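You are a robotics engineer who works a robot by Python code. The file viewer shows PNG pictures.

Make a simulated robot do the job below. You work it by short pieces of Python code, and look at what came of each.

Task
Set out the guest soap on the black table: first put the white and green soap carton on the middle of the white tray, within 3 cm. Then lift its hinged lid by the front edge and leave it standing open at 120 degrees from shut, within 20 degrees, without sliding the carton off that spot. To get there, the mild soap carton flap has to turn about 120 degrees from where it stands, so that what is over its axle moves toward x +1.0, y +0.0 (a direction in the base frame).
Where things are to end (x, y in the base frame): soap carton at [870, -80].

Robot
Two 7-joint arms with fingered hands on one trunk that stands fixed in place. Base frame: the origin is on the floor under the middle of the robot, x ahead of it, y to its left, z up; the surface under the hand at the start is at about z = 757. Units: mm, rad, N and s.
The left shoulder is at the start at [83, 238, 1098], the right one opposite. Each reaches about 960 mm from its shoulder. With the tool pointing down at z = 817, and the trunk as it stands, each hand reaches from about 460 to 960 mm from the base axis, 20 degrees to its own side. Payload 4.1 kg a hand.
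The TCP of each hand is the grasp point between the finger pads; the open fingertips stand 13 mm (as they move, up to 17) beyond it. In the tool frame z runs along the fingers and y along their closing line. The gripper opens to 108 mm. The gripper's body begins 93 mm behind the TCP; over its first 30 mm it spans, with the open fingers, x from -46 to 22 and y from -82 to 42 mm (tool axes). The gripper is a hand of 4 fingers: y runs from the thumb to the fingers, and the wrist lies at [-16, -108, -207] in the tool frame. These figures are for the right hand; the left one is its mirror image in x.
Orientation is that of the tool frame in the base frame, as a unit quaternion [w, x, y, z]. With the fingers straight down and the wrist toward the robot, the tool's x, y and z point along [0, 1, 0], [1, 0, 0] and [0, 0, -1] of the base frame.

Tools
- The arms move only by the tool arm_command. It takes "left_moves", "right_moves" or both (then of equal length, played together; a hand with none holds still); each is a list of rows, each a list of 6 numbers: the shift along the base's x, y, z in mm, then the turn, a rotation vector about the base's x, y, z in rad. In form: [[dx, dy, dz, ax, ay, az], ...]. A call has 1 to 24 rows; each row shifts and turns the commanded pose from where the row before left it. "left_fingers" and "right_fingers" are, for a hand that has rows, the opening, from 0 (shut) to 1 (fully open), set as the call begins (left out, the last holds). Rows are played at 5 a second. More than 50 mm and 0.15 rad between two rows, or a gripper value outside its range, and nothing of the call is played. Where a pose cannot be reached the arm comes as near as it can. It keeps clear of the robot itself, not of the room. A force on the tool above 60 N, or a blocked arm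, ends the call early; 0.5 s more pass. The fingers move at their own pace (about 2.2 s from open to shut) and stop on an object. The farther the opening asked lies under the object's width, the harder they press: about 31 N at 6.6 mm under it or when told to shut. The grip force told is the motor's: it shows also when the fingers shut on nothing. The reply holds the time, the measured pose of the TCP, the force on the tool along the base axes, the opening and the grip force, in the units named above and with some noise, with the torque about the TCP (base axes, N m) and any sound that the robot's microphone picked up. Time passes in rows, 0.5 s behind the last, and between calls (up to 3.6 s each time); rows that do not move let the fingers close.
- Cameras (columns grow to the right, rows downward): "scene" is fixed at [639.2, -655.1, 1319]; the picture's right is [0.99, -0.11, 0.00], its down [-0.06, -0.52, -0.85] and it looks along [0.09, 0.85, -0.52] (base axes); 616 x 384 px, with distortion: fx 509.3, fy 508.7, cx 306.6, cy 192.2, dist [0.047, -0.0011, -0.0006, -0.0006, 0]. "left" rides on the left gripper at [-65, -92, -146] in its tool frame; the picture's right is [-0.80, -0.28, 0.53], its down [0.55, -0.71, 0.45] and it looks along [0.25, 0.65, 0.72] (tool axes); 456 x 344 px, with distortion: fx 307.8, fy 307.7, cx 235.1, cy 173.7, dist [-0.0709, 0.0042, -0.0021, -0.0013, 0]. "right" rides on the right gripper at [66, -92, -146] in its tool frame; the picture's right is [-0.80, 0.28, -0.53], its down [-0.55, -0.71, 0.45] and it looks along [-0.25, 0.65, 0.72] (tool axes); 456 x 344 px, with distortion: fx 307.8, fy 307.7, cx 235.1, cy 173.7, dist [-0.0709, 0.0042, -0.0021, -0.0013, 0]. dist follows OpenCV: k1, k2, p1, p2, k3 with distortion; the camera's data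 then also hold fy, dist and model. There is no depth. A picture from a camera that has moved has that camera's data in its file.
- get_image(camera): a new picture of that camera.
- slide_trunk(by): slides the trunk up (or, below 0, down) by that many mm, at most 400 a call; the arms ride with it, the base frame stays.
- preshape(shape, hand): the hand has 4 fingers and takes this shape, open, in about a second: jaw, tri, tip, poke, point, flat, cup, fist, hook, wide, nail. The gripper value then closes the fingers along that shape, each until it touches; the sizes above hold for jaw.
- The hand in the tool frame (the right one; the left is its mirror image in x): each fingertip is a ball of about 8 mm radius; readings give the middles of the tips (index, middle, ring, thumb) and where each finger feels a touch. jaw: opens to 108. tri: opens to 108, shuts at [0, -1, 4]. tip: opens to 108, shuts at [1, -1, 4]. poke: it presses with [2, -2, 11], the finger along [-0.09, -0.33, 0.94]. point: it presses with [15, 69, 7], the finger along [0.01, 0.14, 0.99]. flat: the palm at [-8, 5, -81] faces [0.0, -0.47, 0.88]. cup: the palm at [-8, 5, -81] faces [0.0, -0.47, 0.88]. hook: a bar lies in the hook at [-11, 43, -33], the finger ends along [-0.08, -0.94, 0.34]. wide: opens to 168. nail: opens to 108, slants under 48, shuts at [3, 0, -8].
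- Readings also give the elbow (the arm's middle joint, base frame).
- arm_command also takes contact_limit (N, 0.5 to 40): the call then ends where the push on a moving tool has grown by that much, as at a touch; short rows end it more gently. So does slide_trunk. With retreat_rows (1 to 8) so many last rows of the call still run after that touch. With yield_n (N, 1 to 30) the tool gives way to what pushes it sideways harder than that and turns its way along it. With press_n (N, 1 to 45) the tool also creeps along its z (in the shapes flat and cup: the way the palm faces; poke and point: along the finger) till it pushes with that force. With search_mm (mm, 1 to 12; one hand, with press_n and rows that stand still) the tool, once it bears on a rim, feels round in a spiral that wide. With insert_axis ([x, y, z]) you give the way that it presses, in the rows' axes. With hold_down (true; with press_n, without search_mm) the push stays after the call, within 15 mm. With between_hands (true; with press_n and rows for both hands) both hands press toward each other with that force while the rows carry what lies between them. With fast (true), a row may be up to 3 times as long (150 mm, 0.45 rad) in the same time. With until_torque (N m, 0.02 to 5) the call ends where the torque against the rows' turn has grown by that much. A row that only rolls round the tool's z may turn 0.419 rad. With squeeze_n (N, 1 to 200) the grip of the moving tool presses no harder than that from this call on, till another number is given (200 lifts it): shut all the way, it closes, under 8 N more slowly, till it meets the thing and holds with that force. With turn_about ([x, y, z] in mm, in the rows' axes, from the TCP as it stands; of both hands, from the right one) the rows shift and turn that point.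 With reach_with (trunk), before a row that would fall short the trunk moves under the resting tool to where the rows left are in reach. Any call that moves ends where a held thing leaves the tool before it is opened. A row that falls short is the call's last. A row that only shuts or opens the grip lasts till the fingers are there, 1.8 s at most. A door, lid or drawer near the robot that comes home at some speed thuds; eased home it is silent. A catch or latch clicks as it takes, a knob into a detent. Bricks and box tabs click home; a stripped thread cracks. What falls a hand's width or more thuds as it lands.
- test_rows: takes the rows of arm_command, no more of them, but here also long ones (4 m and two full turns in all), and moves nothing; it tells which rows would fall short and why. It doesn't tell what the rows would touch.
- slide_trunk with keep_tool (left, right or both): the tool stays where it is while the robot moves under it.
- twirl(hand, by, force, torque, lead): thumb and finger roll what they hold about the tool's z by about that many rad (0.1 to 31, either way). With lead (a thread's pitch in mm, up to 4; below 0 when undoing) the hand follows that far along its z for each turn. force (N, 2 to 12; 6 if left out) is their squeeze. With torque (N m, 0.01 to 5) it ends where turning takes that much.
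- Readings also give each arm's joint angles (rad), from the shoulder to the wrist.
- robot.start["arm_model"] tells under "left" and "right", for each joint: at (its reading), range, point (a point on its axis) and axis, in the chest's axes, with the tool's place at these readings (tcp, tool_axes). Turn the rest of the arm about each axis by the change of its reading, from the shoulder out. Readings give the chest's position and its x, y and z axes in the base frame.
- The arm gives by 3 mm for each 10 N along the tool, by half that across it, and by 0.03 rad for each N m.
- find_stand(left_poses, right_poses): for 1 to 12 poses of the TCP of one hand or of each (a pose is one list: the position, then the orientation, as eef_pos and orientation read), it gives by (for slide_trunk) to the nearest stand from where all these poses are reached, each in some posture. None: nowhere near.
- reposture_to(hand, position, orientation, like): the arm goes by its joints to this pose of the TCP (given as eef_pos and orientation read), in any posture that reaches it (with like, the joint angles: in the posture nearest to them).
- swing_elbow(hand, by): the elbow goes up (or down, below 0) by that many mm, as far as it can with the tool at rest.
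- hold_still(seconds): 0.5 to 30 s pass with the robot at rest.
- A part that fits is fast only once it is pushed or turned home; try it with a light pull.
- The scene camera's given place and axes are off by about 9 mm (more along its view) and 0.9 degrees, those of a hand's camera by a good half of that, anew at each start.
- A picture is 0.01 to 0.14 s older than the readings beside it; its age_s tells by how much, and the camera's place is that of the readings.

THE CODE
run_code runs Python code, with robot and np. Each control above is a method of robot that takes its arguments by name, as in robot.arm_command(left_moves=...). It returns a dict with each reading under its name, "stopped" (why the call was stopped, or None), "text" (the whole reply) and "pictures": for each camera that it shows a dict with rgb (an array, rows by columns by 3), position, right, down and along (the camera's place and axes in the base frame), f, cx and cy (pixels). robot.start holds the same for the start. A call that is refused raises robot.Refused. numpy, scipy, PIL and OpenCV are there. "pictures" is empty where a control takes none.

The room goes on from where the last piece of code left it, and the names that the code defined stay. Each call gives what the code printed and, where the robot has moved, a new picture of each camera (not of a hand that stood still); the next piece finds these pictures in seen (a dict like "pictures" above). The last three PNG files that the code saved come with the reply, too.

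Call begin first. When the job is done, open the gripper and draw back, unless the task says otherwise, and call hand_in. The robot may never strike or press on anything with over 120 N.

Request:
begin()

```text
The code runs in /workdir/runs/start0.
time: 0.0
left_eef_pos: [590.6, 324.2, 959.4]
left_orientation: [0.0, 0.707, 0.707, -0.001]
left_force: [-1.0, -0.3, 0.3]
left_wrist_torque: [0.01, -0.02, 0.0]
left_width: 107.9
left_gripper_force: 0.1
left_shape: jaw
left_fingertips: [[-8.7, 61.2, 3.2], [10.0, 62.1, 3.9], [27.8, 62.2, -0.1], [7.1, -61.0, 2.4]]
left_joint angles: [0.651, 1.005, -0.255, 2.264, 0.92, -1.777, 0.881]
left_elbow: [284.7, 531.1, 962.0]
right_eef_pos: [644.2, -198.6, 1012.4]
right_orientation: [0.0, 0.707, 0.707, -0.001]
right_force: [-0.2, 0.2, -0.6]
right_wrist_torque: [-0.01, -0.03, 0.01]
right_width: 107.8
right_gripper_force: 0.1
right_shape: jaw
right_fingertips: [[8.8, 61.1, 4.7], [-10.2, 62.2, 3.8], [-27.7, 61.6, -0.1], [-7.0, -61.6, 1.6]]
right_joint angles: [1.124, 0.967, -0.7, 2.126, 0.998, -1.737, 1.161]
right_elbow: [382.8, -480.8, 1064.4]
trunk travel left (down, up): [-600.0, 340.0]
chest position: [4.4, 0.5, 1092.5]
chest axes: [[1.0, -0.0002, -0.004], [0.0002, 1.0, -0.0004], [0.004, 0.0004, 1.0]]
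at 0 s; pictures: scene, right, left
```

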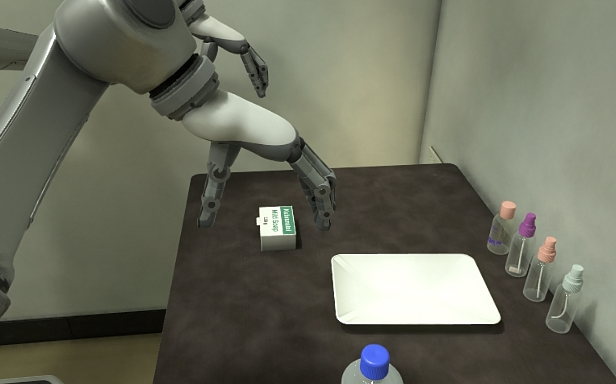

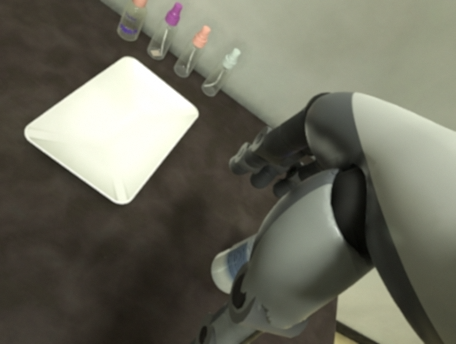

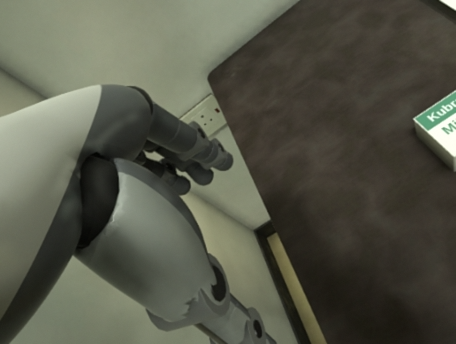

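```python
import numpy as np, cv2
from PIL import Image
from scipy.spatial.transform import Rotation as R
print(robot.start.keys())
P=robot.start['pictures']
for k,v in P.items():
    print(k,{a:b for a,b in v.items() if a!='rgb'})
def ray(c,u,v):
    K=np.array([[c['f'],0,c['cx']],[0,c.get('fy',c['f']),c['cy']],[0,0,1]])
    p=cv2.undistortPoints(np.array([[[u,v]]],float),K,np.array(c.get('dist',[0]*5),float))[0,0]
    d=np.array(c['right'])*p[0]+np.array(c['down'])*p[1]+np.array(c['along'])
    return np.array(c['position'],float),d/np.linalg.norm(d)
def onz(c,u,v,z):
    o,d=ray(c,u,v); return o+d*(z-o[2])/d[2]
def proj(c,p):
    K=np.array([[c['f'],0,c['cx']],[0,c.get('fy',c['f']),c['cy']],[0,0,1]])
    q=np.array(p,float).reshape(-1,3)-np.array(c['position'])
    q=q@np.array([c['right'],c['down'],c['along']]).T
    return cv2.projectPoints(q,np.zeros(3),np.zeros(3),K,np.array(c.get('dist',[0]*5),float))[0][:,0]
def crop(c,x0,y0,x1,y1,s,name):
    im=Image.fromarray(np.array(c['rgb'],np.uint8)).crop((x0,y0,x1,y1)).resize(((x1-x0)*s,(y1-y0)*s),Image.BICUBIC)
    im.save(name)
crop(P['scene'],236,190,326,265,10,'a.png')
crop(P['left'],376,70,456,190,7,'b.png')
s=P['scene']
for uv in [(261,251),(296,249),(332,255),(470,254),(502,324),(338,324)]:
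    print(uv,onz(s,*uv,757))
print(robot.start['arm_model'])
```

```text
dict_keys(['stopped', 'text', 'time', 'left_eef_pos', 'left_orientation', 'left_force', 'left_wrist_torque', 'left_width', 'left_gripper_force', 'left_shape', 'left_fingertips', 'left_joint angles', 'left_elbow', 'right_eef_pos', 'right_orientation', 'right_force', 'right_wrist_torque', 'right_width', 'right_gripper_force', 'right_shape', 'right_fingertips', 'right_joint angles', 'right_elbow', 'trunk travel left (down, up)', 'chest position', 'chest axes', 'pictures', 'arm_model'])
scene {'position': array([ 639.2, -655.1, 1319. ]), 'right': array([ 0.9939, -0.1103,  0.    ]), 'down': array([-0.0575, -0.5186, -0.8531]), 'along': array([ 0.0941,  0.8479, -0.5218]), 'f': 509.3, 'cx': 306.6, 'cy': 192.2, 'fy': 508.7, 'dist': array([ 0.047 , -0.0011, -0.0006, -0.0006,  0.    ]), 'model': 'radial', 'age_s': 0.05}
right {'position': array([ 550.8, -133.9, 1157.1]), 'right': array([ 0.2839, -0.7968,  0.5334]), 'down': array([-0.7058, -0.5502, -0.4462]), 'along': array([ 0.649 , -0.2497, -0.7186]), 'f': 307.8, 'cx': 235.1, 'cy': 173.7, 'fy': 307.7, 'dist': array([-0.0709,  0.0042, -0.0021, -0.0013,  0.    ]), 'model': 'radial', 'age_s': 0.049}
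left {'position': array([ 500. ,  257.3, 1105.7]), 'right': array([-0.2838, -0.7971, -0.533 ]), 'down': array([-0.7059,  0.5499, -0.4465]), 'along': array([ 0.649 ,  0.2495, -0.7186]), 'f': 307.8, 'cx': 235.1, 'cy': 173.7, 'fy': 307.7, 'dist': array([-0.0709,  0.0042, -0.0021, -0.0013,  0.    ]), 'model': 'radial', 'age_s': 0.039}
(261, 251) [637.90436456  67.75447556 757.        ]
(296, 249) [700.23935681  66.56899958 757.        ]
(332, 255) [761.58514192  42.54980025 757.        ]
(470, 254) [1002.95282871   19.2648894   757.        ]
(502, 324) [ 986.08949346 -144.84297216  757.        ]
(338, 324) [ 745.49641845 -119.67899763  757.        ]
{'left': {'at': [0.65153, 1.00531, -0.25482, 2.26387, 0.91944, -1.77692, 0.88122], 'range': [[-1.15192, 2.96706], [-0.40143, 2.56563], [-2.56563, 2.56563], [0.03491, 2.51327], [-2.86234, 2.86234], [-2.00713, 2.00713], [-3.00197, 3.00197]], 'point': [[65.6, 165.2, 0.6], [78.7, 237.5, 5.0], [132.0, 329.2, -39.2], [283.5, 533.1, -130.2], [351.4, 466.3, -74.7], [474.6, 338.3, 77.1], [508.0, 338.3, 33.4]], 'axis': [[0.0012, -0.9552, -0.2959], [0.7929, -0.1794, 0.5824], [-0.4632, -0.7984, 0.3846], [0.1833, -0.511, -0.8398], [-0.371, 0.7552, -0.5404], [-0.6128, -0.6364, -0.4686], [-0.6071, -0.0005, 0.7946]], 'slides': [False, False, False, False, False, False, False], 'tcp': [584.2, 322.2, -129.1], 'tool_axes': [[-0.0004, 1.0, 0.0003], [1.0, 0.0004, 0.0066], [0.0066, 0.0003, -1.0]]}, 'right': {'at': [1.12486, 0.96726, -0.70023, 2.12511, 0.99868, -1.73573, 1.16134], 'range': [[-1.15192, 2.96706], [-0.40143, 2.56563], [-2.56563, 2.56563], [0.03491, 2.51327], [-2.86234, 2.86234], [-2.00713, 2.00713], [-3.00197, 3.00197]], 'point': [[65.6, -166.1, 0.5], [85.2, -236.1, 12.4], [166.6, -315.5, -3.5], [378.4, -480.7, -29.6], [431.2, -393.0, 11.5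], [526.3, -215.8, 130.6], [559.7, -215.8, 86.9]], 'axis': [[-0.0012, -0.9555, 0.2951], [-0.4278, -0.2663, -0.8637], [0.7092, -0.6913, -0.1382], [-0.1528, -0.3421, 0.9272], [0.2118, 0.905, 0.3688], [0.7289, -0.3977, 0.5573], [0.6074, 0.0001, -0.7944]], 'slides': [False, False, False, False, False, False, False], 'tcp': [636.0, -199.6, -75.6], 'tool_axes': [[-0.0005, 1.0, -0.0002], [1.0, 0.0005, 0.0071], [0.0071, -0.0002, -1.0]]}}
at 0 s; pictures: a.png, b.png
```

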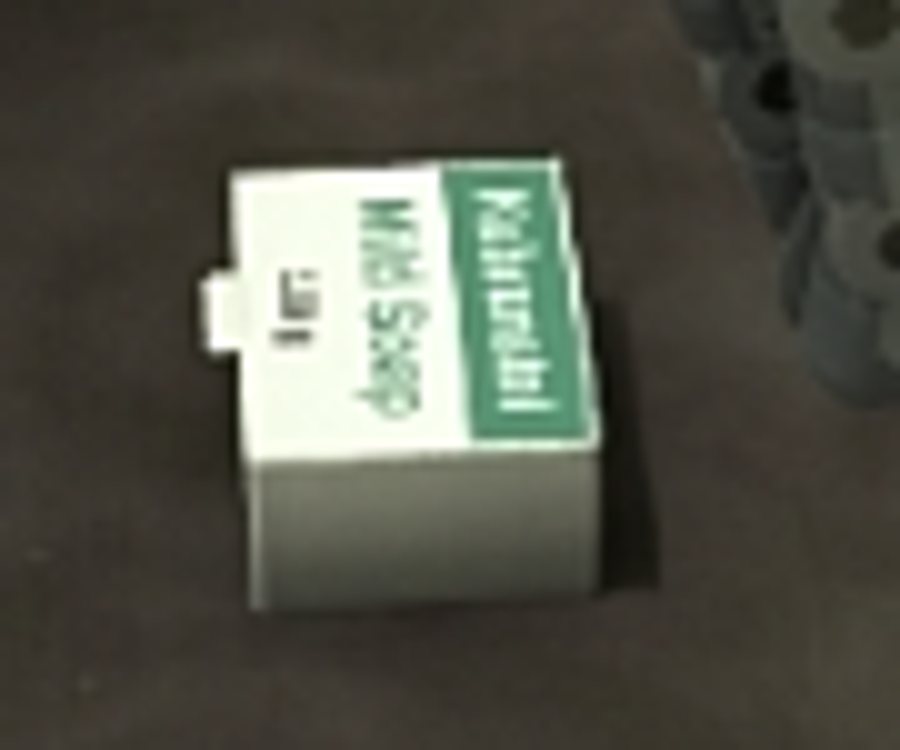

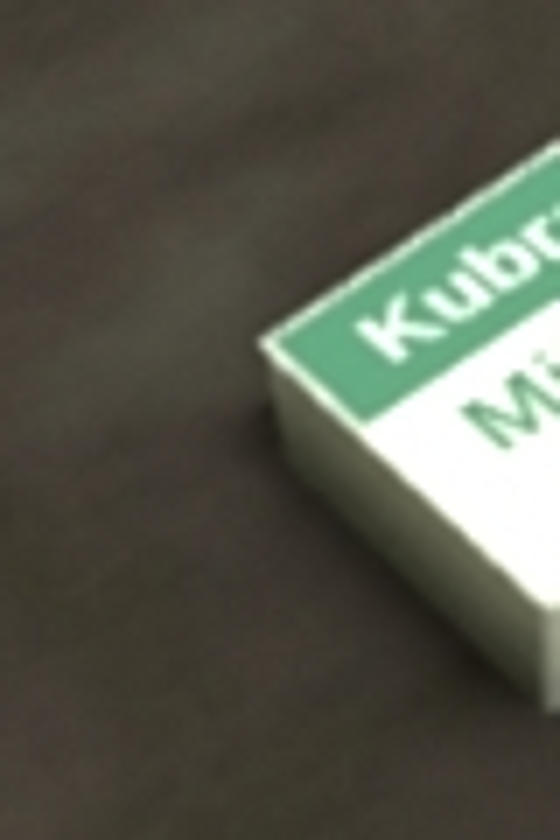

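```python
def rot(q): return R.from_quat([q[1],q[2],q[3],q[0]])
state=robot.start
def show(r,h=None):
    global state
    state=r
    print('t',r.get('time'),'stopped',r['stopped'])
    for hh in ([h] if h else ['left','right']):
        print(hh,{k[len(hh)+1:]:(np.round(v,3).tolist() if not isinstance(v,(str,dict,type(None))) else v) for k,v in r.items() if k.startswith(hh+'_')})
    for k in r:
        if not k.startswith(('left_','right_')) and k not in('text','pictures','time','stopped','chest axes','arm_model','chest position','trunk travel left (down, up)'): print(k,r[k])
def rows_to(h,pos=None,Rt=None,step=40,astep=0.12,st=None):
    st=st or state
    p=np.array(st[h+'_eef_pos']); R0=rot(st[h+'_orientation'])
    d=np.zeros(3) if pos is None else np.array(pos)-p
    a=np.zeros(3) if Rt is None else (Rt*R0.inv()).as_rotvec()
    n=int(max(1,np.ceil(np.linalg.norm(d)/step),np.ceil(np.linalg.norm(a)/astep)))
    return [list(np.r_[d,a]/n)]*n
def go(h,pos=None,Rt=None,step=40,astep=0.12,**kw):
    rows=rows_to(h,pos,Rt,step,astep)
    while rows:
        r=robot.arm_command(**{h+'_moves':rows[:24]},**kw); rows=rows[24:]
        if r['stopped']: break
    show(r,h); return r
for z in [790,795]:
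  for uv in [(259,207),(292,206),(296,234.5),(261,236),(256,218),(257,225)]:
    print(uv,onz(s,*uv,z))
r=go('left',[590,120,960])
print(r['text'])
```

```text
(259, 207) [638.80396993 160.85454881 790.        ]
(292, 206) [701.3775596  157.40788835 790.        ]
(296, 234.5) [700.4640117   65.21291991 790.        ]
(261, 236) [639.41120412  67.59286869 790.        ]
(256, 218) [632.18776778 124.35036912 790.        ]
(257, 225) [633.3979106  101.75925655 790.        ]
(259, 207) [638.80771313 153.142313   795.        ]
(292, 206) [700.78987    149.72822967 795.        ]
(296, 234.5) [699.88495677  58.40466925 795.        ]
(261, 236) [639.40920786  60.76212323 795.        ]
(256, 218) [632.25404597 116.98316336 795.        ]
(257, 225) [633.45275077  94.60557738 795.        ]
t 2.1 stopped None
left {'eef_pos': [590.8, 118.0, 958.3], 'orientation': [-0.001, 0.707, 0.707, -0.002], 'force': [-0.1, -0.1, -0.1], 'wrist_torque': [-0.01, -0.05, 0.01], 'width': 107.9, 'gripper_force': 0.1, 'shape': 'jaw', 'fingertips': [[-8.7, 61.2, 3.2], [10.0, 62.1, 3.9], [27.8, 62.2, -0.1], [7.1, -61.0, 2.4]], 'joint angles': [1.154, 0.866, -0.894, 2.293, 0.904, -1.796, 1.442], 'elbow': [404.5, 445.9, 1046.8]}
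left joints allow a turn about the tool's z of [4.363, -1.571]
time: 2.1
left_eef_pos: [590.8, 118.0, 958.3]
left_orientation: [-0.001, 0.707, 0.707, -0.002]
left_force: [-0.1, -0.1, -0.1]
left_wrist_torque: [-0.01, -0.05, 0.01]
left_width: 107.9
left_gripper_force: 0.1
left_shape: jaw
left_fingertips: [[-8.7, 61.2, 3.2], [10.0, 62.1, 3.9], [27.8, 62.2, -0.1], [7.1, -61.0, 2.4]]
left_joint angles: [1.154, 0.866, -0.894, 2.293, 0.904, -1.796, 1.442]
left_elbow: [404.5, 445.9, 1046.8]
right_eef_pos: [645.4, -199.6, 1011.7]
right_orientation: [-0.001, 0.707, 0.707, 0.0]
right_force: [-0.2, 0.0, -0.6]
right_wrist_torque: [-0.01, 0.02, 0.01]
right_width: 107.8
right_gripper_force: 0.0
right_shape: jaw
right_fingertips: [[8.8, 61.1, 4.7], [-10.2, 62.2, 3.8], [-27.7, 61.6, -0.1], [-7.0, -61.6, 1.6]]
right_joint angles: [1.129, 0.969, -0.698, 2.124, 1.005, -1.74, 1.161]
right_elbow: [382.8, -480.8, 1064.4]
left joints allow a turn about the tool's z of: [4.363, -1.571]
trunk travel left (down, up): [-600.0, 340.0]
chest position: [5.7, -0.0, 1091.0]
chest axes: [[1.0, -0.0001, -0.0044], [0.0001, 1.0, 0.0004], [0.0044, -0.0004, 1.0]]
at 2 s; pictures: scene, left
```

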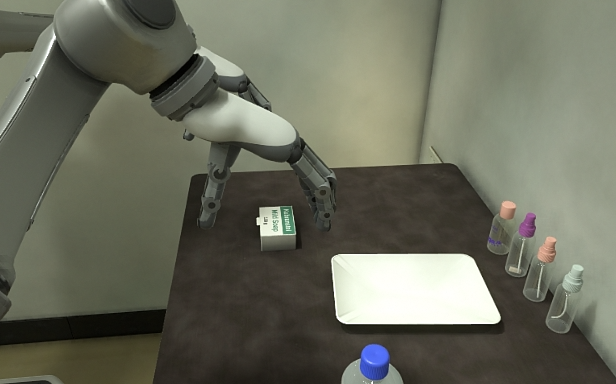

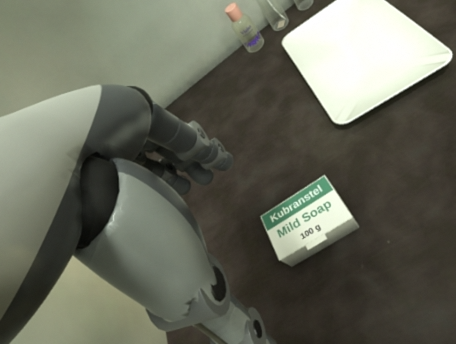

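```python
L1=seen['left']; S1=seen['scene']
crop(L1,250,165,370,275,8,'a.png')
crop(L1,270,0,456,135,5,'b.png')
```

```text
at 2 s; pictures: a.png, b.png
```

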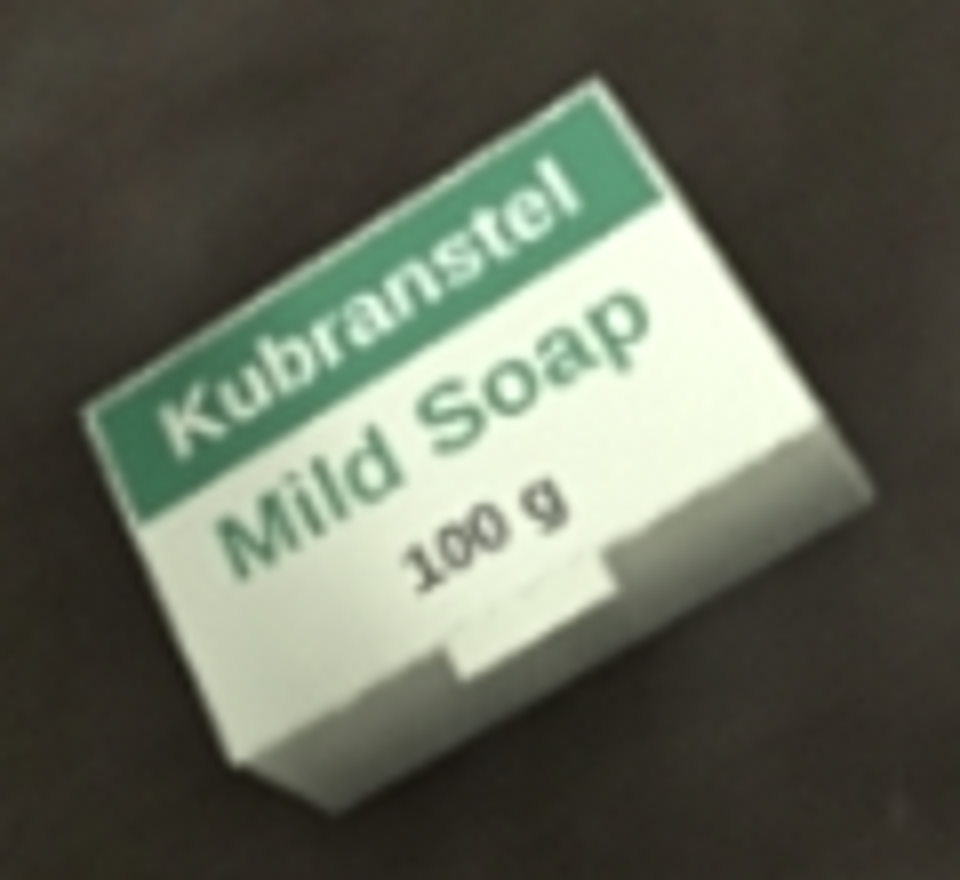

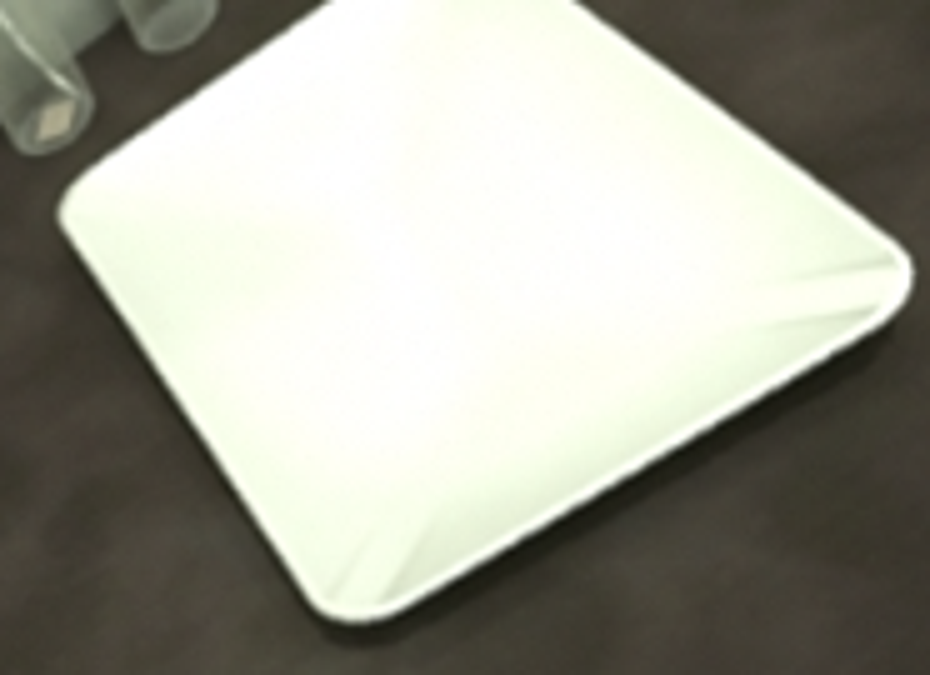

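```python
def tri(obs):
    A=np.zeros((3,3));b=np.zeros(3);rs=[]
    for c,u,v in obs:
        o,d=ray(c,u,v);M=np.eye(3)-np.outer(d,d);A+=M;b+=M@o;rs.append((o,M))
    p=np.linalg.solve(A,b)
    return p.round(1),[round(np.linalg.norm(M@(p-o)),1) for o,M in rs]
def cv(x,y,x0,y0,s): return (x0+x/s-0.5,y0+y/s-0.5)
l=lambda x,y:cv(x,y,250,165,8)
sc=lambda x,y:cv(x,y,236,190,10)
pts={'BL':(l(80,410),sc(558,157)),'BR':(l(600,74),sc(600,445)),'FR':(l(822,415),sc(248,462)),'FL':(l(232,768),sc(230,174)),'FRb':(l(876,495),sc(252,610)),'tabL':(l(463,684),sc(200,276)),'tabR':(l(620,592),sc(207,353))}
for k,(a,b) in pts.items():
    print(k,tri([(L1,*a),(S1,*b)]),onz(L1,*a,790).round(1))
print(onz(L1,*l(335,816),757),onz(L1,*l(876,495),757))
L0=P['left']
print(tri([(L1,*l(80,410)),(L0,*cv(257,342,376,70,7))]))
print(tri([(L1,*l(232,768)),(L0,*cv(552,610,376,70,7))]))
R0=P['right']
print(tri([(L1,*cv(350,622,270,0,5)),(R0,24,132),(S1,332,256)]))
print(tri([(L1,*cv(912,275,270,0,5)),(R0,122,204),(S1,340,323)]))
print(tri([(L1,*cv(58,210,270,0,5)),(R0,129,56),(S1,470,255)]))
print(tri([(R0,199,114),(S1,500,322)]))
```

```text
BL (array([699.4, 152. , 795.2]), [np.float64(0.3), np.float64(0.3)]) [702.4 153.4 790. ]
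BR (array([699.2,  58.4, 796.3]), [np.float64(0.2), np.float64(0.2)]) [703.5  58.6 790. ]
FR (array([637.5,  58.8, 796.7]), [np.float64(0.8), np.float64(0.8)]) [639.7  58.7 790. ]
FL (array([637. , 151.9, 795.4]), [np.float64(1.0), np.float64(1.0)]) [638.4 153.2 790. ]
FRb (array([637.1,  59. , 764.7]), [np.float64(0.4), np.float64(0.4)]) [626.5  58.5 790. ]
tabL (array([630.6, 117.2, 796.3]), [np.float64(0.9), np.float64(0.9)]) [632.3 118.2 790. ]
tabR (array([631.1,  93.1, 796. ]), [np.float64(1.1), np.float64(1.1)]) [632.5  93.5 790. ]
[638.07096822 151.54367347 757.        ] [639.75071607  59.06935846 757.        ]
(array([699.1, 151.8, 795.3]), [np.float64(0.1), np.float64(0.1)])
(array([635.7, 151.2, 796.3]), [np.float64(0.1), np.float64(0.1)])
(array([754.1,   8.4, 782.9]), [np.float64(4.1), np.float64(5.2), np.float64(1.5)])
(array([ 742.6, -140.1,  783. ]), [np.float64(6.5), np.float64(7.3), np.float64(2.5)])
(array([987.8,  -6.6, 776.6]), [np.float64(4.9), np.float64(5.9), np.float64(1.4)])
(array([ 970.4, -160. ,  774.5]), [np.float64(3.5), np.float64(3.5)])
at 2 s; pictures: none, as the robot has not moved
```

```python
Rdown=rot([0,0.70711,0.70711,0])
def Rz(d): return R.from_euler('z',d,degrees=True)
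def Ry(d): return R.from_euler('y',d,degrees=True)
def Rx(d): return R.from_euler('x',d,degrees=True)
def quat(Rt):
    q=Rt.as_quat(); return [q[3],q[0],q[1],q[2]]
r=go('left',[560,360,960],Rz(-50)*Rdown)
p=np.array(state['right_eef_pos'])
way=[[668,132,900],[668,132,778],[668,132,850],[870,-53,850],[870,-53,780]]
rows=[]
for w in way:
    rows.append(list(np.array(w)-p)+[0,0,0]);p=np.array(w)
t=robot.test_rows(right_moves=rows);print(t['text'])
print(robot.find_stand(right_poses=[w+quat(Rdown) for w in way])['text'])
```

```text
t 3.7 stopped stopped in row 6 (left hand): the arm was blocked (forearm on something outside); the commanded pose is now the measured one
left {'eef_pos': [573.1, 243.2, 960.1], 'orientation': [-0.001, 0.851, 0.525, 0.0], 'force': [-0.4, -0.9, 0.6], 'wrist_torque': [0.01, -0.02, -0.02], 'width': 108.0, 'gripper_force': 0.1, 'shape': 'jaw', 'fingertips': [[-8.7, 61.2, 3.2], [10.0, 62.1, 3.9], [27.8, 62.2, -0.1], [7.1, -61.0, 2.4]], 'joint angles': [0.881, 1.278, -0.637, 2.323, 1.201, -1.293, 0.747], 'elbow': [278.0, 569.7, 1070.6]}
left joints allow a turn about the tool's z of [3.665, -2.094]
the left forearm leant on something, up to 38 N 
stops so far 1
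stopped in row 6 (left hand) the arm was blocked (forearm on something outside); the commanded pose is now the measured one
every row is in reach
right fingertips at the last pose, as now bent (base frame): [[929.0, -43.0, 777.0], [930.0, -62.0, 777.0], [930.0, -80.0, 781.0], [807.0, -60.0, 779.0]]
by: None
at 4 s; pictures: scene, left
```

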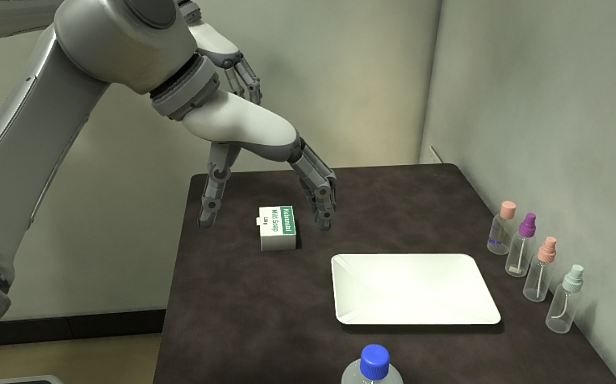

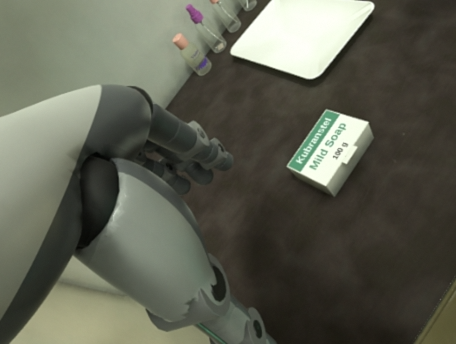

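```python
for uv in [(20,343),(100,338),(160,333)]: print('floor/wall',onz(S1,*uv,0))
for uv in [(192,176),(455,164),(155,383),(585,380)]: print('table',onz(S1,*uv,757))
r=go('left',[578,210,960],Rz(-18)*Rdown,step=20,astep=0.06)
print(r['text'])
```

```text
floor/wall [-168.28874828  642.40796729    0.        ]
floor/wall [ 85.30720059 631.8008713    0.        ]
floor/wall [280.60539694 630.05100409   0.        ]
table [494.84001593 354.89283446 757.        ]
table [1095.95152737  344.62805952  757.        ]
table [ 491.81635341 -194.15646418  757.        ]
table [1049.54693714 -249.06567217  757.        ]
t 4.7 stopped None
left {'eef_pos': [578.2, 208.2, 961.6], 'orientation': [0.002, 0.809, 0.588, 0.0], 'force': [0.1, 0.6, -0.2], 'wrist_torque': [0.01, 0.03, -0.01], 'width': 108.0, 'gripper_force': 0.1, 'shape': 'jaw', 'fingertips': [[-8.7, 61.2, 3.2], [10.0, 62.1, 3.9], [27.8, 62.2, -0.1], [7.1, -61.0, 2.4]], 'joint angles': [0.956, 1.169, -0.709, 2.349, 1.07, -1.44, 0.986], 'elbow': [317.7, 542.3, 1061.9]}
left joints allow a turn about the tool's z of [4.014, -1.92]
the left forearm leant on something, up to 4 N 
stops so far 1
time: 4.7
left_eef_pos: [578.2, 208.2, 961.6]
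left_orientation: [0.002, 0.809, 0.588, 0.0]
left_force: [0.1, 0.6, -0.2]
left_wrist_torque: [0.01, 0.03, -0.01]
left_width: 108.0
left_gripper_force: 0.1
left_shape: jaw
left_fingertips: [[-8.7, 61.2, 3.2], [10.0, 62.1, 3.9], [27.8, 62.2, -0.1], [7.1, -61.0, 2.4]]
left_joint angles: [0.956, 1.169, -0.709, 2.349, 1.07, -1.44, 0.986]
left_elbow: [317.7, 542.3, 1061.9]
right_eef_pos: [644.5, -197.9, 1012.8]
right_orientation: [0.0, 0.707, 0.707, -0.001]
right_force: [0.3, -0.4, 0.3]
right_wrist_torque: [0.01, 0.03, 0.01]
right_width: 107.8
right_gripper_force: 0.1
right_shape: jaw
right_fingertips: [[8.8, 61.1, 4.7], [-10.2, 62.2, 3.8], [-27.7, 61.6, -0.1], [-7.0, -61.6, 1.6]]
right_joint angles: [1.124, 0.965, -0.702, 2.124, 0.997, -1.737, 1.162]
right_elbow: [380.5, -480.9, 1064.4]
left joints allow a turn about the tool's z of: [4.014, -1.92]
the left forearm leant on something, up to 4 N
trunk travel left (down, up): [-601.0, 339.0]
chest position: [4.4, 0.4, 1094.7]
chest axes: [[1.0, 0.0001, -0.0043], [-0.0001, 1.0, 0.0], [0.0043, 0.0, 1.0]]
stops so far: 1
at 5 s; pictures: scene, left
```

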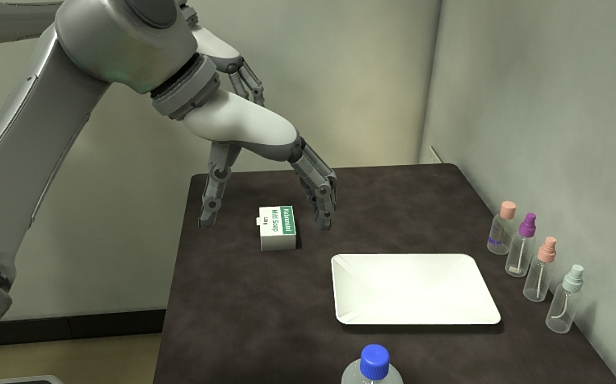

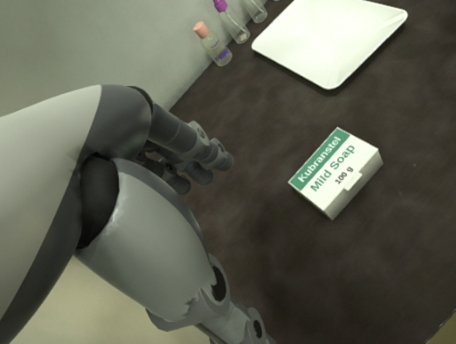

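```python
r=go('left',[590,200,960],Rdown,step=20,astep=0.06)
r=robot.swing_elbow(hand='left',by=-70);show(r,'left')
for y in [240,275,305,324]:
    if state['left_elbow'][1]>532: break
    r=go('left',[590,y,960],Rdown,step=20)
```

```text
t 6.3 stopped None
left {'eef_pos': [591.2, 201.6, 958.6], 'orientation': [-0.001, 0.706, 0.708, 0.0], 'force': [0.5, 0.9, 0.4], 'wrist_torque': [0.0, 0.0, 0.02], 'width': 108.0, 'gripper_force': 0.1, 'shape': 'jaw', 'fingertips': [[-8.7, 61.2, 3.2], [10.0, 62.1, 3.9], [27.8, 62.2, -0.1], [7.1, -61.0, 2.4]], 'joint angles': [1.026, 1.066, -0.792, 2.332, 0.942, -1.672, 1.312], 'elbow': [348.7, 513.8, 1051.4]}
left joints allow a turn about the tool's z of [4.189, -1.571]
stops so far 1
t 7.1 stopped None
left {'eef_pos': [590.9, 201.2, 957.6], 'orientation': [0.002, 0.707, 0.707, -0.003], 'force': [0.8, 0.6, -0.5], 'wrist_torque': [-0.03, 0.01, 0.0], 'width': 108.0, 'gripper_force': 0.0, 'shape': 'jaw', 'fingertips': [[-8.7, 61.2, 3.2], [10.0, 62.1, 3.9], [27.8, 62.2, -0.1], [7.1, -61.0, 2.4]], 'joint angles': [0.908, 0.913, -0.6, 2.32, 0.873, -1.838, 1.197], 'elbow': [359.6, 487.7, 991.5]}
stops so far 1
t 7.9 stopped None
left {'eef_pos': [591.3, 240.1, 960.8], 'orientation': [-0.004, 0.707, 0.707, 0.001], 'force': [0.6, 0.1, -0.2], 'wrist_torque': [0.02, 0.0, 0.04], 'width': 108.0, 'gripper_force': 0.0, 'shape': 'jaw', 'fingertips': [[-8.7, 61.2, 3.2], [10.0, 62.1, 3.9], [27.8, 62.2, -0.1], [7.1, -61.0, 2.4]], 'joint angles': [0.866, 1.031, -0.579, 2.323, 0.918, -1.745, 1.155], 'elbow': [328.3, 522.1, 1012.1]}
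left joints allow a turn about the tool's z of [4.189, -1.745]
stops so far 1
t 8.7 stopped None
left {'eef_pos': [587.9, 275.6, 960.5], 'orientation': [-0.001, 0.708, 0.706, 0.003], 'force': [0.4, 0.1, 0.4], 'wrist_torque': [0.02, 0.01, 0.01], 'width': 108.0, 'gripper_force': 0.1, 'shape': 'jaw', 'fingertips': [[-8.7, 61.2, 3.2], [10.0, 62.1, 3.9], [27.8, 62.2, -0.1], [7.1, -61.0, 2.4]], 'joint angles': [0.791, 1.108, -0.511, 2.325, 0.941, -1.677, 1.094], 'elbow': [303.0, 543.4, 1016.3]}
left joints allow a turn about the tool's z of [4.014, -1.745]
stops so far 1
at 9 s; pictures: scene, left
```

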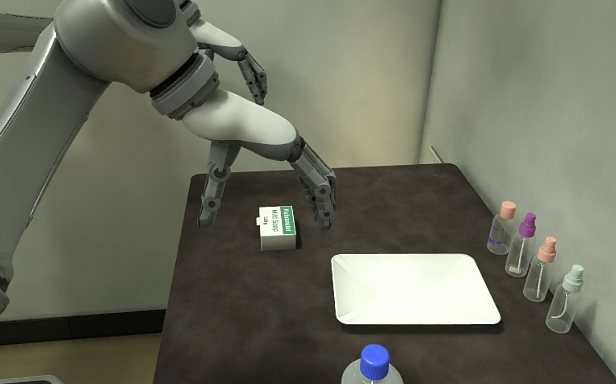

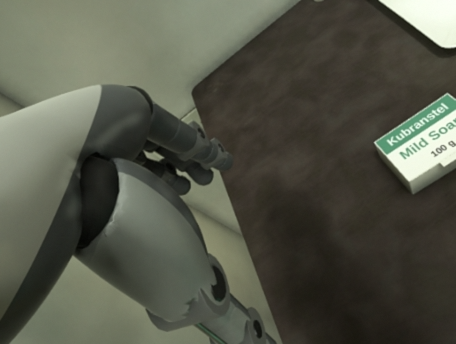

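```python
r=robot.swing_elbow(hand='left',by=-120);show(r,'left')
r=robot.reposture_to(hand='left',position=[600,330,960],orientation=quat(Rdown),like=state['left_joint angles']);show(r,'left')
if state['left_elbow'][1]<540 and not r['stopped']:
    r=go('right',[660,0,930],Rdown,step=30,right_fingers=0.88)
```

```text
t 9.9 stopped None
left {'eef_pos': [588.0, 275.6, 960.9], 'orientation': [0.0, 0.707, 0.707, 0.002], 'force': [0.7, -0.7, -0.9], 'wrist_torque': [0.02, 0.03, -0.01], 'width': 108.0, 'gripper_force': 0.0, 'shape': 'jaw', 'fingertips': [[-8.7, 61.2, 3.2], [10.0, 62.1, 3.9], [27.8, 62.2, -0.1], [7.1, -61.0, 2.4]], 'joint angles': [0.696, 0.742, -0.225, 2.293, 0.745, -2.011, 0.833], 'elbow': [329.9, 460.1, 908.5]}
stops so far 1
t 11.7 stopped None
left {'eef_pos': [599.0, 330.1, 960.7], 'orientation': [-0.001, 0.708, 0.706, -0.002], 'force': [0.8, 0.4, -0.8], 'wrist_torque': [0.0, -0.02, 0.01], 'width': 108.0, 'gripper_force': 0.1, 'shape': 'jaw', 'fingertips': [[-8.7, 61.2, 3.2], [10.0, 62.1, 3.9], [27.8, 62.2, -0.1], [7.1, -61.0, 2.4]], 'joint angles': [0.675, 1.101, -0.328, 2.239, 0.965, -1.67, 0.911], 'elbow': [276.5, 551.9, 994.3]}
stops so far 1
at 12 s; pictures: scene, left
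```

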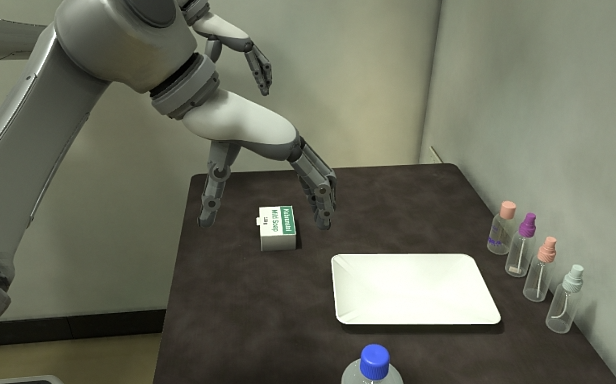

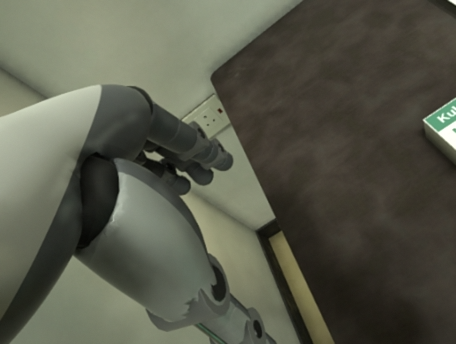

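```python
r=robot.swing_elbow(hand='left',by=-60);show(r,'left')
print('bottle base',onz(R0,228,275,757), 'cap ray', [onz(S1,375,350,z).round() for z in (900,950,1000)])
r=go('right',[660,60,920],Rdown,step=30,right_fingers=0.88)
```

```text
t 12.8 stopped None
left {'eef_pos': [598.9, 330.3, 960.5], 'orientation': [0.0, 0.708, 0.706, -0.002], 'force': [0.1, -0.9, 0.2], 'wrist_torque': [0.03, -0.02, 0.0], 'width': 108.0, 'gripper_force': 0.0, 'shape': 'jaw', 'fingertips': [[-8.7, 61.2, 3.2], [10.0, 62.1, 3.9], [27.8, 62.2, -0.1], [7.1, -61.0, 2.4]], 'joint angles': [0.644, 0.909, -0.182, 2.225, 0.867, -1.85, 0.787], 'elbow': [298.1, 512.1, 936.9]}
stops so far 1
bottle base [ 736.33786636 -322.37241654  757.        ] cap ray [array([ 751., -296.,  900.]), array([ 738., -339.,  950.]), array([ 724., -382., 1000.])]
t 15.9 stopped None
right {'eef_pos': [661.0, 58.3, 918.9], 'orientation': [0.0, 0.707, 0.707, -0.001], 'force': [0.4, 0.6, 0.1], 'wrist_torque': [0.02, -0.01, 0.0], 'width': 93.8, 'gripper_force': 0.0, 'shape': 'jaw', 'fingertips': [[8.5, 54.6, 3.5], [-10.3, 54.7, 4.5], [-28.7, 56.3, 0.1], [-7.2, -54.9, 1.8]], 'joint angles': [1.286, 0.4, -1.049, 1.796, 0.712, -1.751, 1.428], 'elbow': [464.7, -271.7, 1020.4]}
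right joints allow a turn about the tool's z of [2.094, -2.793]
stops so far 1
at 16 s; pictures: scene, right
```

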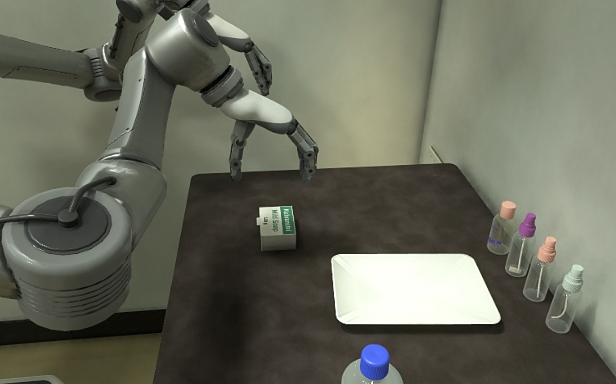

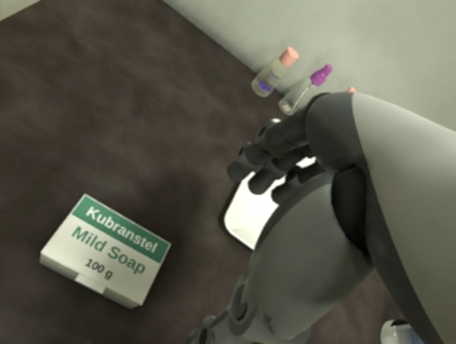

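```python
R1=seen['right']
crop(R1,30,185,180,315,6,'a.png')
r=go('right',[668,130,840],Rdown,step=25)
R2=r['pictures']['right'];S2=r['pictures']['scene']
crop(R2,40,120,300,344,4,'b.png')
crop(S2,200,90,360,265,5,'c.png')
def tips(h,st=None):
    st=st or state
    return np.array(st[h+'_eef_pos'])+rot(st[h+'_orientation']).apply(np.array(st[h+'_fingertips']))
print(tips('right'),proj(S2,tips('right')),proj(R2,tips('right')))
```

```text
t 17.4 stopped None
right {'eef_pos': [666.6, 130.3, 840.5], 'orientation': [0.0, 0.707, 0.708, 0.002], 'force': [0.9, 0.4, 1.4], 'wrist_torque': [0.03, 0.0, -0.03], 'width': 93.8, 'gripper_force': 0.1, 'shape': 'jaw', 'fingertips': [[8.5, 54.6, 3.5], [-10.3, 54.7, 4.5], [-28.7, 56.3, 0.1], [-7.2, -54.9, 1.8]], 'joint angles': [1.251, 0.22, -1.182, 1.567, 0.588, -1.611, 1.475], 'elbow': [456.5, -209.4, 988.6]}
right joints allow a turn about the tool's z of [1.396, -2.269]
stops so far 1
Traceback (most recent call last):
  File "code10", line 4, in <module>
    R2=r['pictures']['right'];S2=r['pictures']['scene']
       ~~~~~~~~~~~~~^^^^^^^^^
KeyError: 'right'
at 17 s; pictures: scene, right, a.png
```

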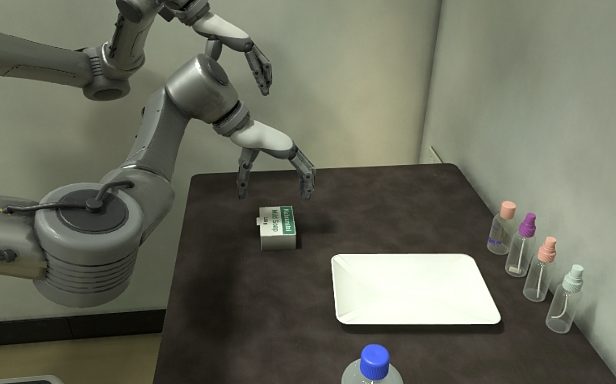

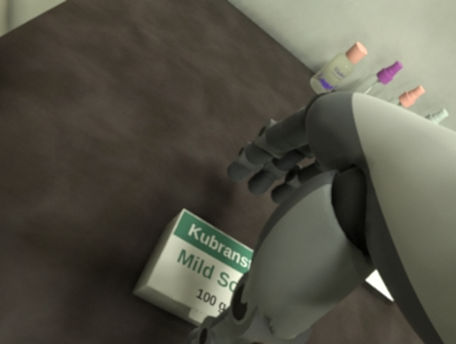

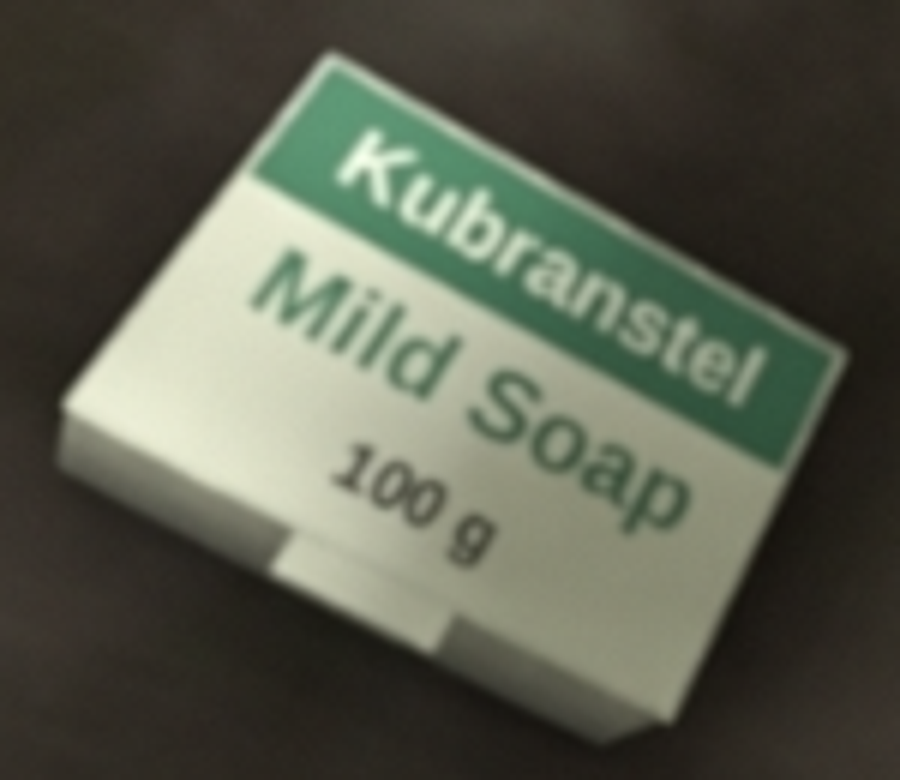

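```python
R2=seen['right'];S2=seen['scene']
def tips(h,st=None):
    st=st or state
    return np.array(st[h+'_eef_pos'])+rot(st[h+'_orientation']).apply(np.array(st[h+'_fingertips']))
def mark(c,pts,x0,y0,x1,y1,s,name,rad=None):
    im=np.array(Image.fromarray(np.array(c['rgb'],np.uint8)).crop((x0,y0,x1,y1)).resize(((x1-x0)*s,(y1-y0)*s),Image.BICUBIC)).copy()
    for p,(u,v) in zip(pts,proj(c,pts)):
        ctr=(int((u+.5-x0)*s),int((v+.5-y0)*s))
        cv2.circle(im,ctr,3,(255,0,0),-1)
        if rad: cv2.circle(im,ctr,int(rad*c['f']/np.dot(np.array(p)-c['position'],c['along'])*s),(255,255,0),1)
    Image.fromarray(im).save(name)
mark(R2,tips('right'),110,110,330,344,4,'b.png',8)
mark(S2,tips('right'),210,110,350,260,6,'c.png',8)
rr=lambda x,y:cv(x,y,30,185,6)
for k,uv in dict(BL=(330,48),BR=(852,352),FR=(672,726),FL=(60,405),tabL=(268,572),tabR=(432,654)).items():
    print(k,onz(R1,*rr(*uv),793).round(1),tri([(R1,*rr(*uv)),(L1,*pts[k][0])]))
print(onz(R1,*rr(56,465),757),onz(R1,*rr(600,746),757))
print(tri([(R1,*rr(330,48)),(R2,184,208.5)]))
```

```text
BL [691.6 153.8 793. ] (array([688.2, 150. , 807.2]), [np.float64(3.6), np.float64(3.6)])
BR [692.3  62.8 793. ] (array([694.6,  60.8, 796.8]), [np.float64(4.4), np.float64(4.4)])
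FR [630.5  62.5 793. ] (array([632.3,  61. , 798.8]), [np.float64(4.1), np.float64(4.1)])
FL [630.3 153.2 793. ] (array([629.1, 149.8, 806.6]), [np.float64(2.7), np.float64(2.7)])
tabL [624.3 119.8 793. ] (array([624.8, 117.8, 802. ]), [np.float64(3.2), np.float64(3.2)])
tabR [624.7  96.2 793. ] (array([626. ,  94.4, 799. ]), [np.float64(3.4), np.float64(3.4)])
[631.19965205 152.51147155 757.        ] [631.44854433  63.30598841 757.        ]
(array([691.1, 153.6, 793.4]), [np.float64(0.4), np.float64(0.4)])
at 17 s; pictures: b.png, c.png
```

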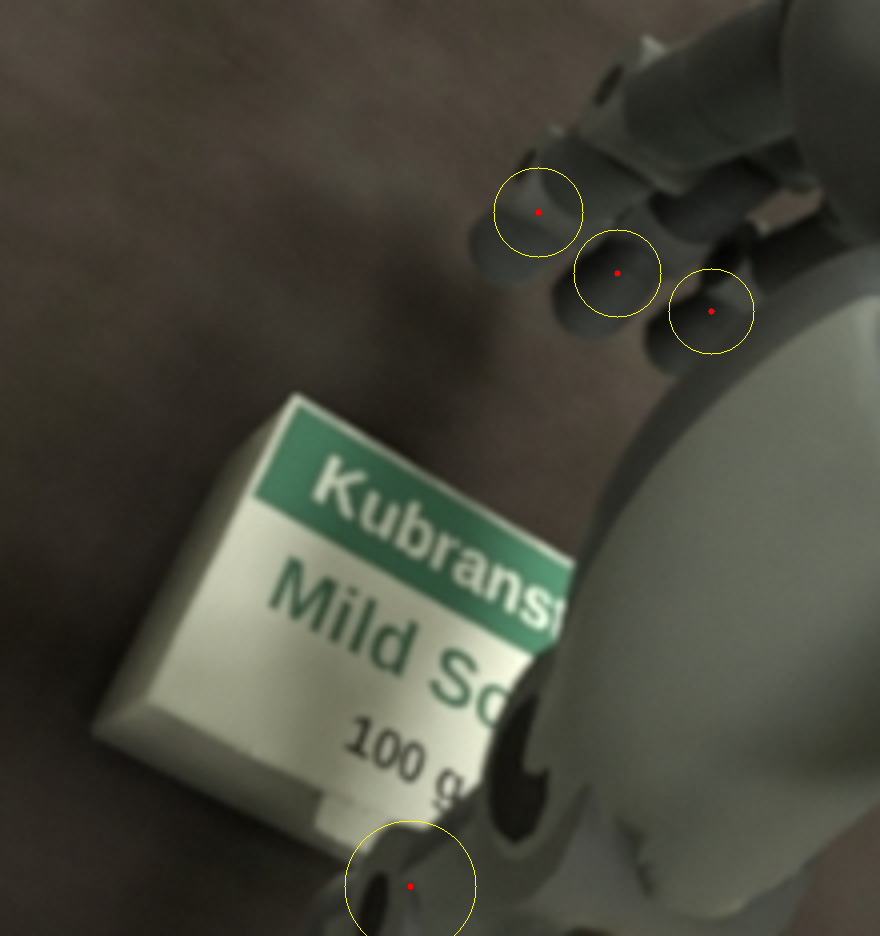

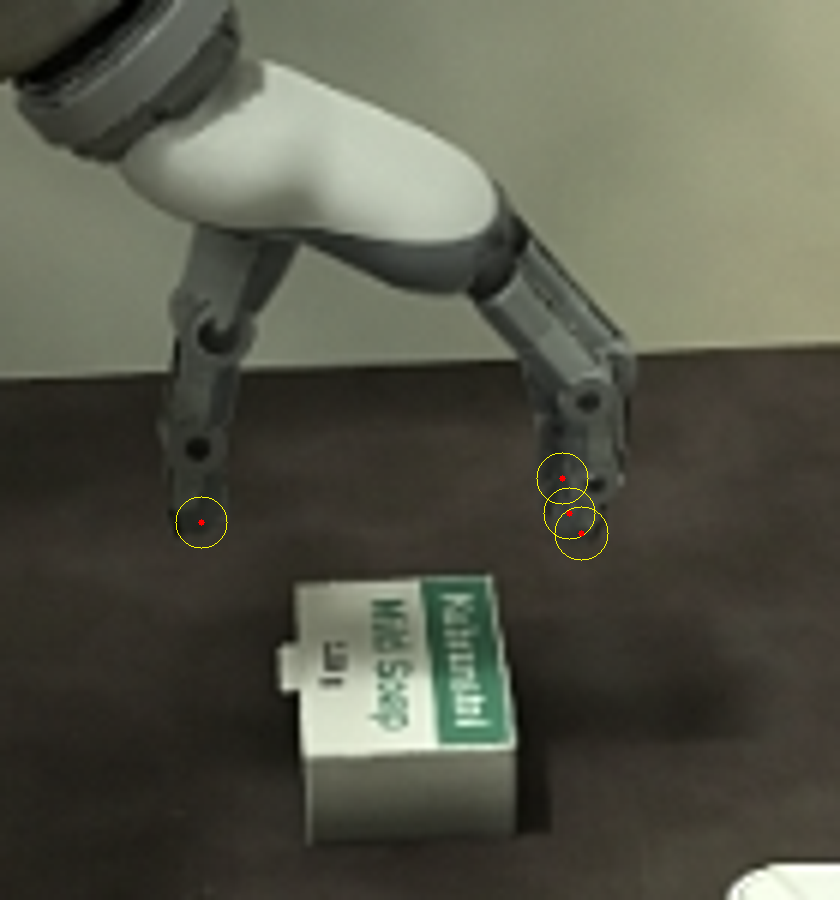

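```python
def fixR(c):
    c=dict(c);c['cx']=c['cx']-6.2;c['cy']=c['cy']+7;return c
for uv in [(295,392),(150,700),(315,828)]:
    print(onz(fixR(R2),*cv(*uv,110,110,4),793))
r=go('right',[668,134,815],Rdown,step=15)
r=go('right',[668,134,779],Rdown,step=10,contact_limit=5)
def pic(cam):
    return robot.get_image(camera=cam)['pictures'][cam]
S=pic('scene');mark(S,tips('right'),210,130,350,270,6,'c.png',8)
```

```text
[699.29695316 152.41943625 793.        ]
[636.39565884 151.39654122 793.        ]
[630.74159434 117.92138361 793.        ]
t 18.1 stopped None
right {'eef_pos': [668.5, 134.3, 816.3], 'orientation': [0.0, 0.706, 0.708, 0.001], 'force': [-1.4, 0.9, 0.3], 'wrist_torque': [-0.02, 0.02, 0.04], 'width': 93.8, 'gripper_force': 0.0, 'shape': 'jaw', 'fingertips': [[8.5, 54.6, 3.5], [-10.3, 54.7, 4.5], [-28.7, 56.3, 0.1], [-7.2, -54.9, 1.8]], 'joint angles': [1.225, 0.199, -1.206, 1.527, 0.56, -1.573, 1.477], 'elbow': [447.5, -204.8, 977.3]}
right joints allow a turn about the tool's z of [1.396, -2.269]
stops so far 1
t 20.0 stopped None
right {'eef_pos': [668.1, 134.3, 778.4], 'orientation': [0.0, 0.706, 0.708, 0.002], 'force': [0.3, 0.3, -0.4], 'wrist_torque': [0.0, -0.03, 0.0], 'width': 93.8, 'gripper_force': 0.1, 'shape': 'jaw', 'fingertips': [[8.5, 54.6, 3.5], [-10.3, 54.7, 4.5], [-28.7, 56.3, 0.1], [-7.2, -54.9, 1.8]], 'joint angles': [1.176, 0.182, -1.243, 1.482, 0.51, -1.515, 1.484], 'elbow': [439.0, -202.7, 955.0]}
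right joints allow a turn about the tool's z of [1.222, -2.094]
stops so far 1
at 20 s; pictures: scene, right, c.png
```

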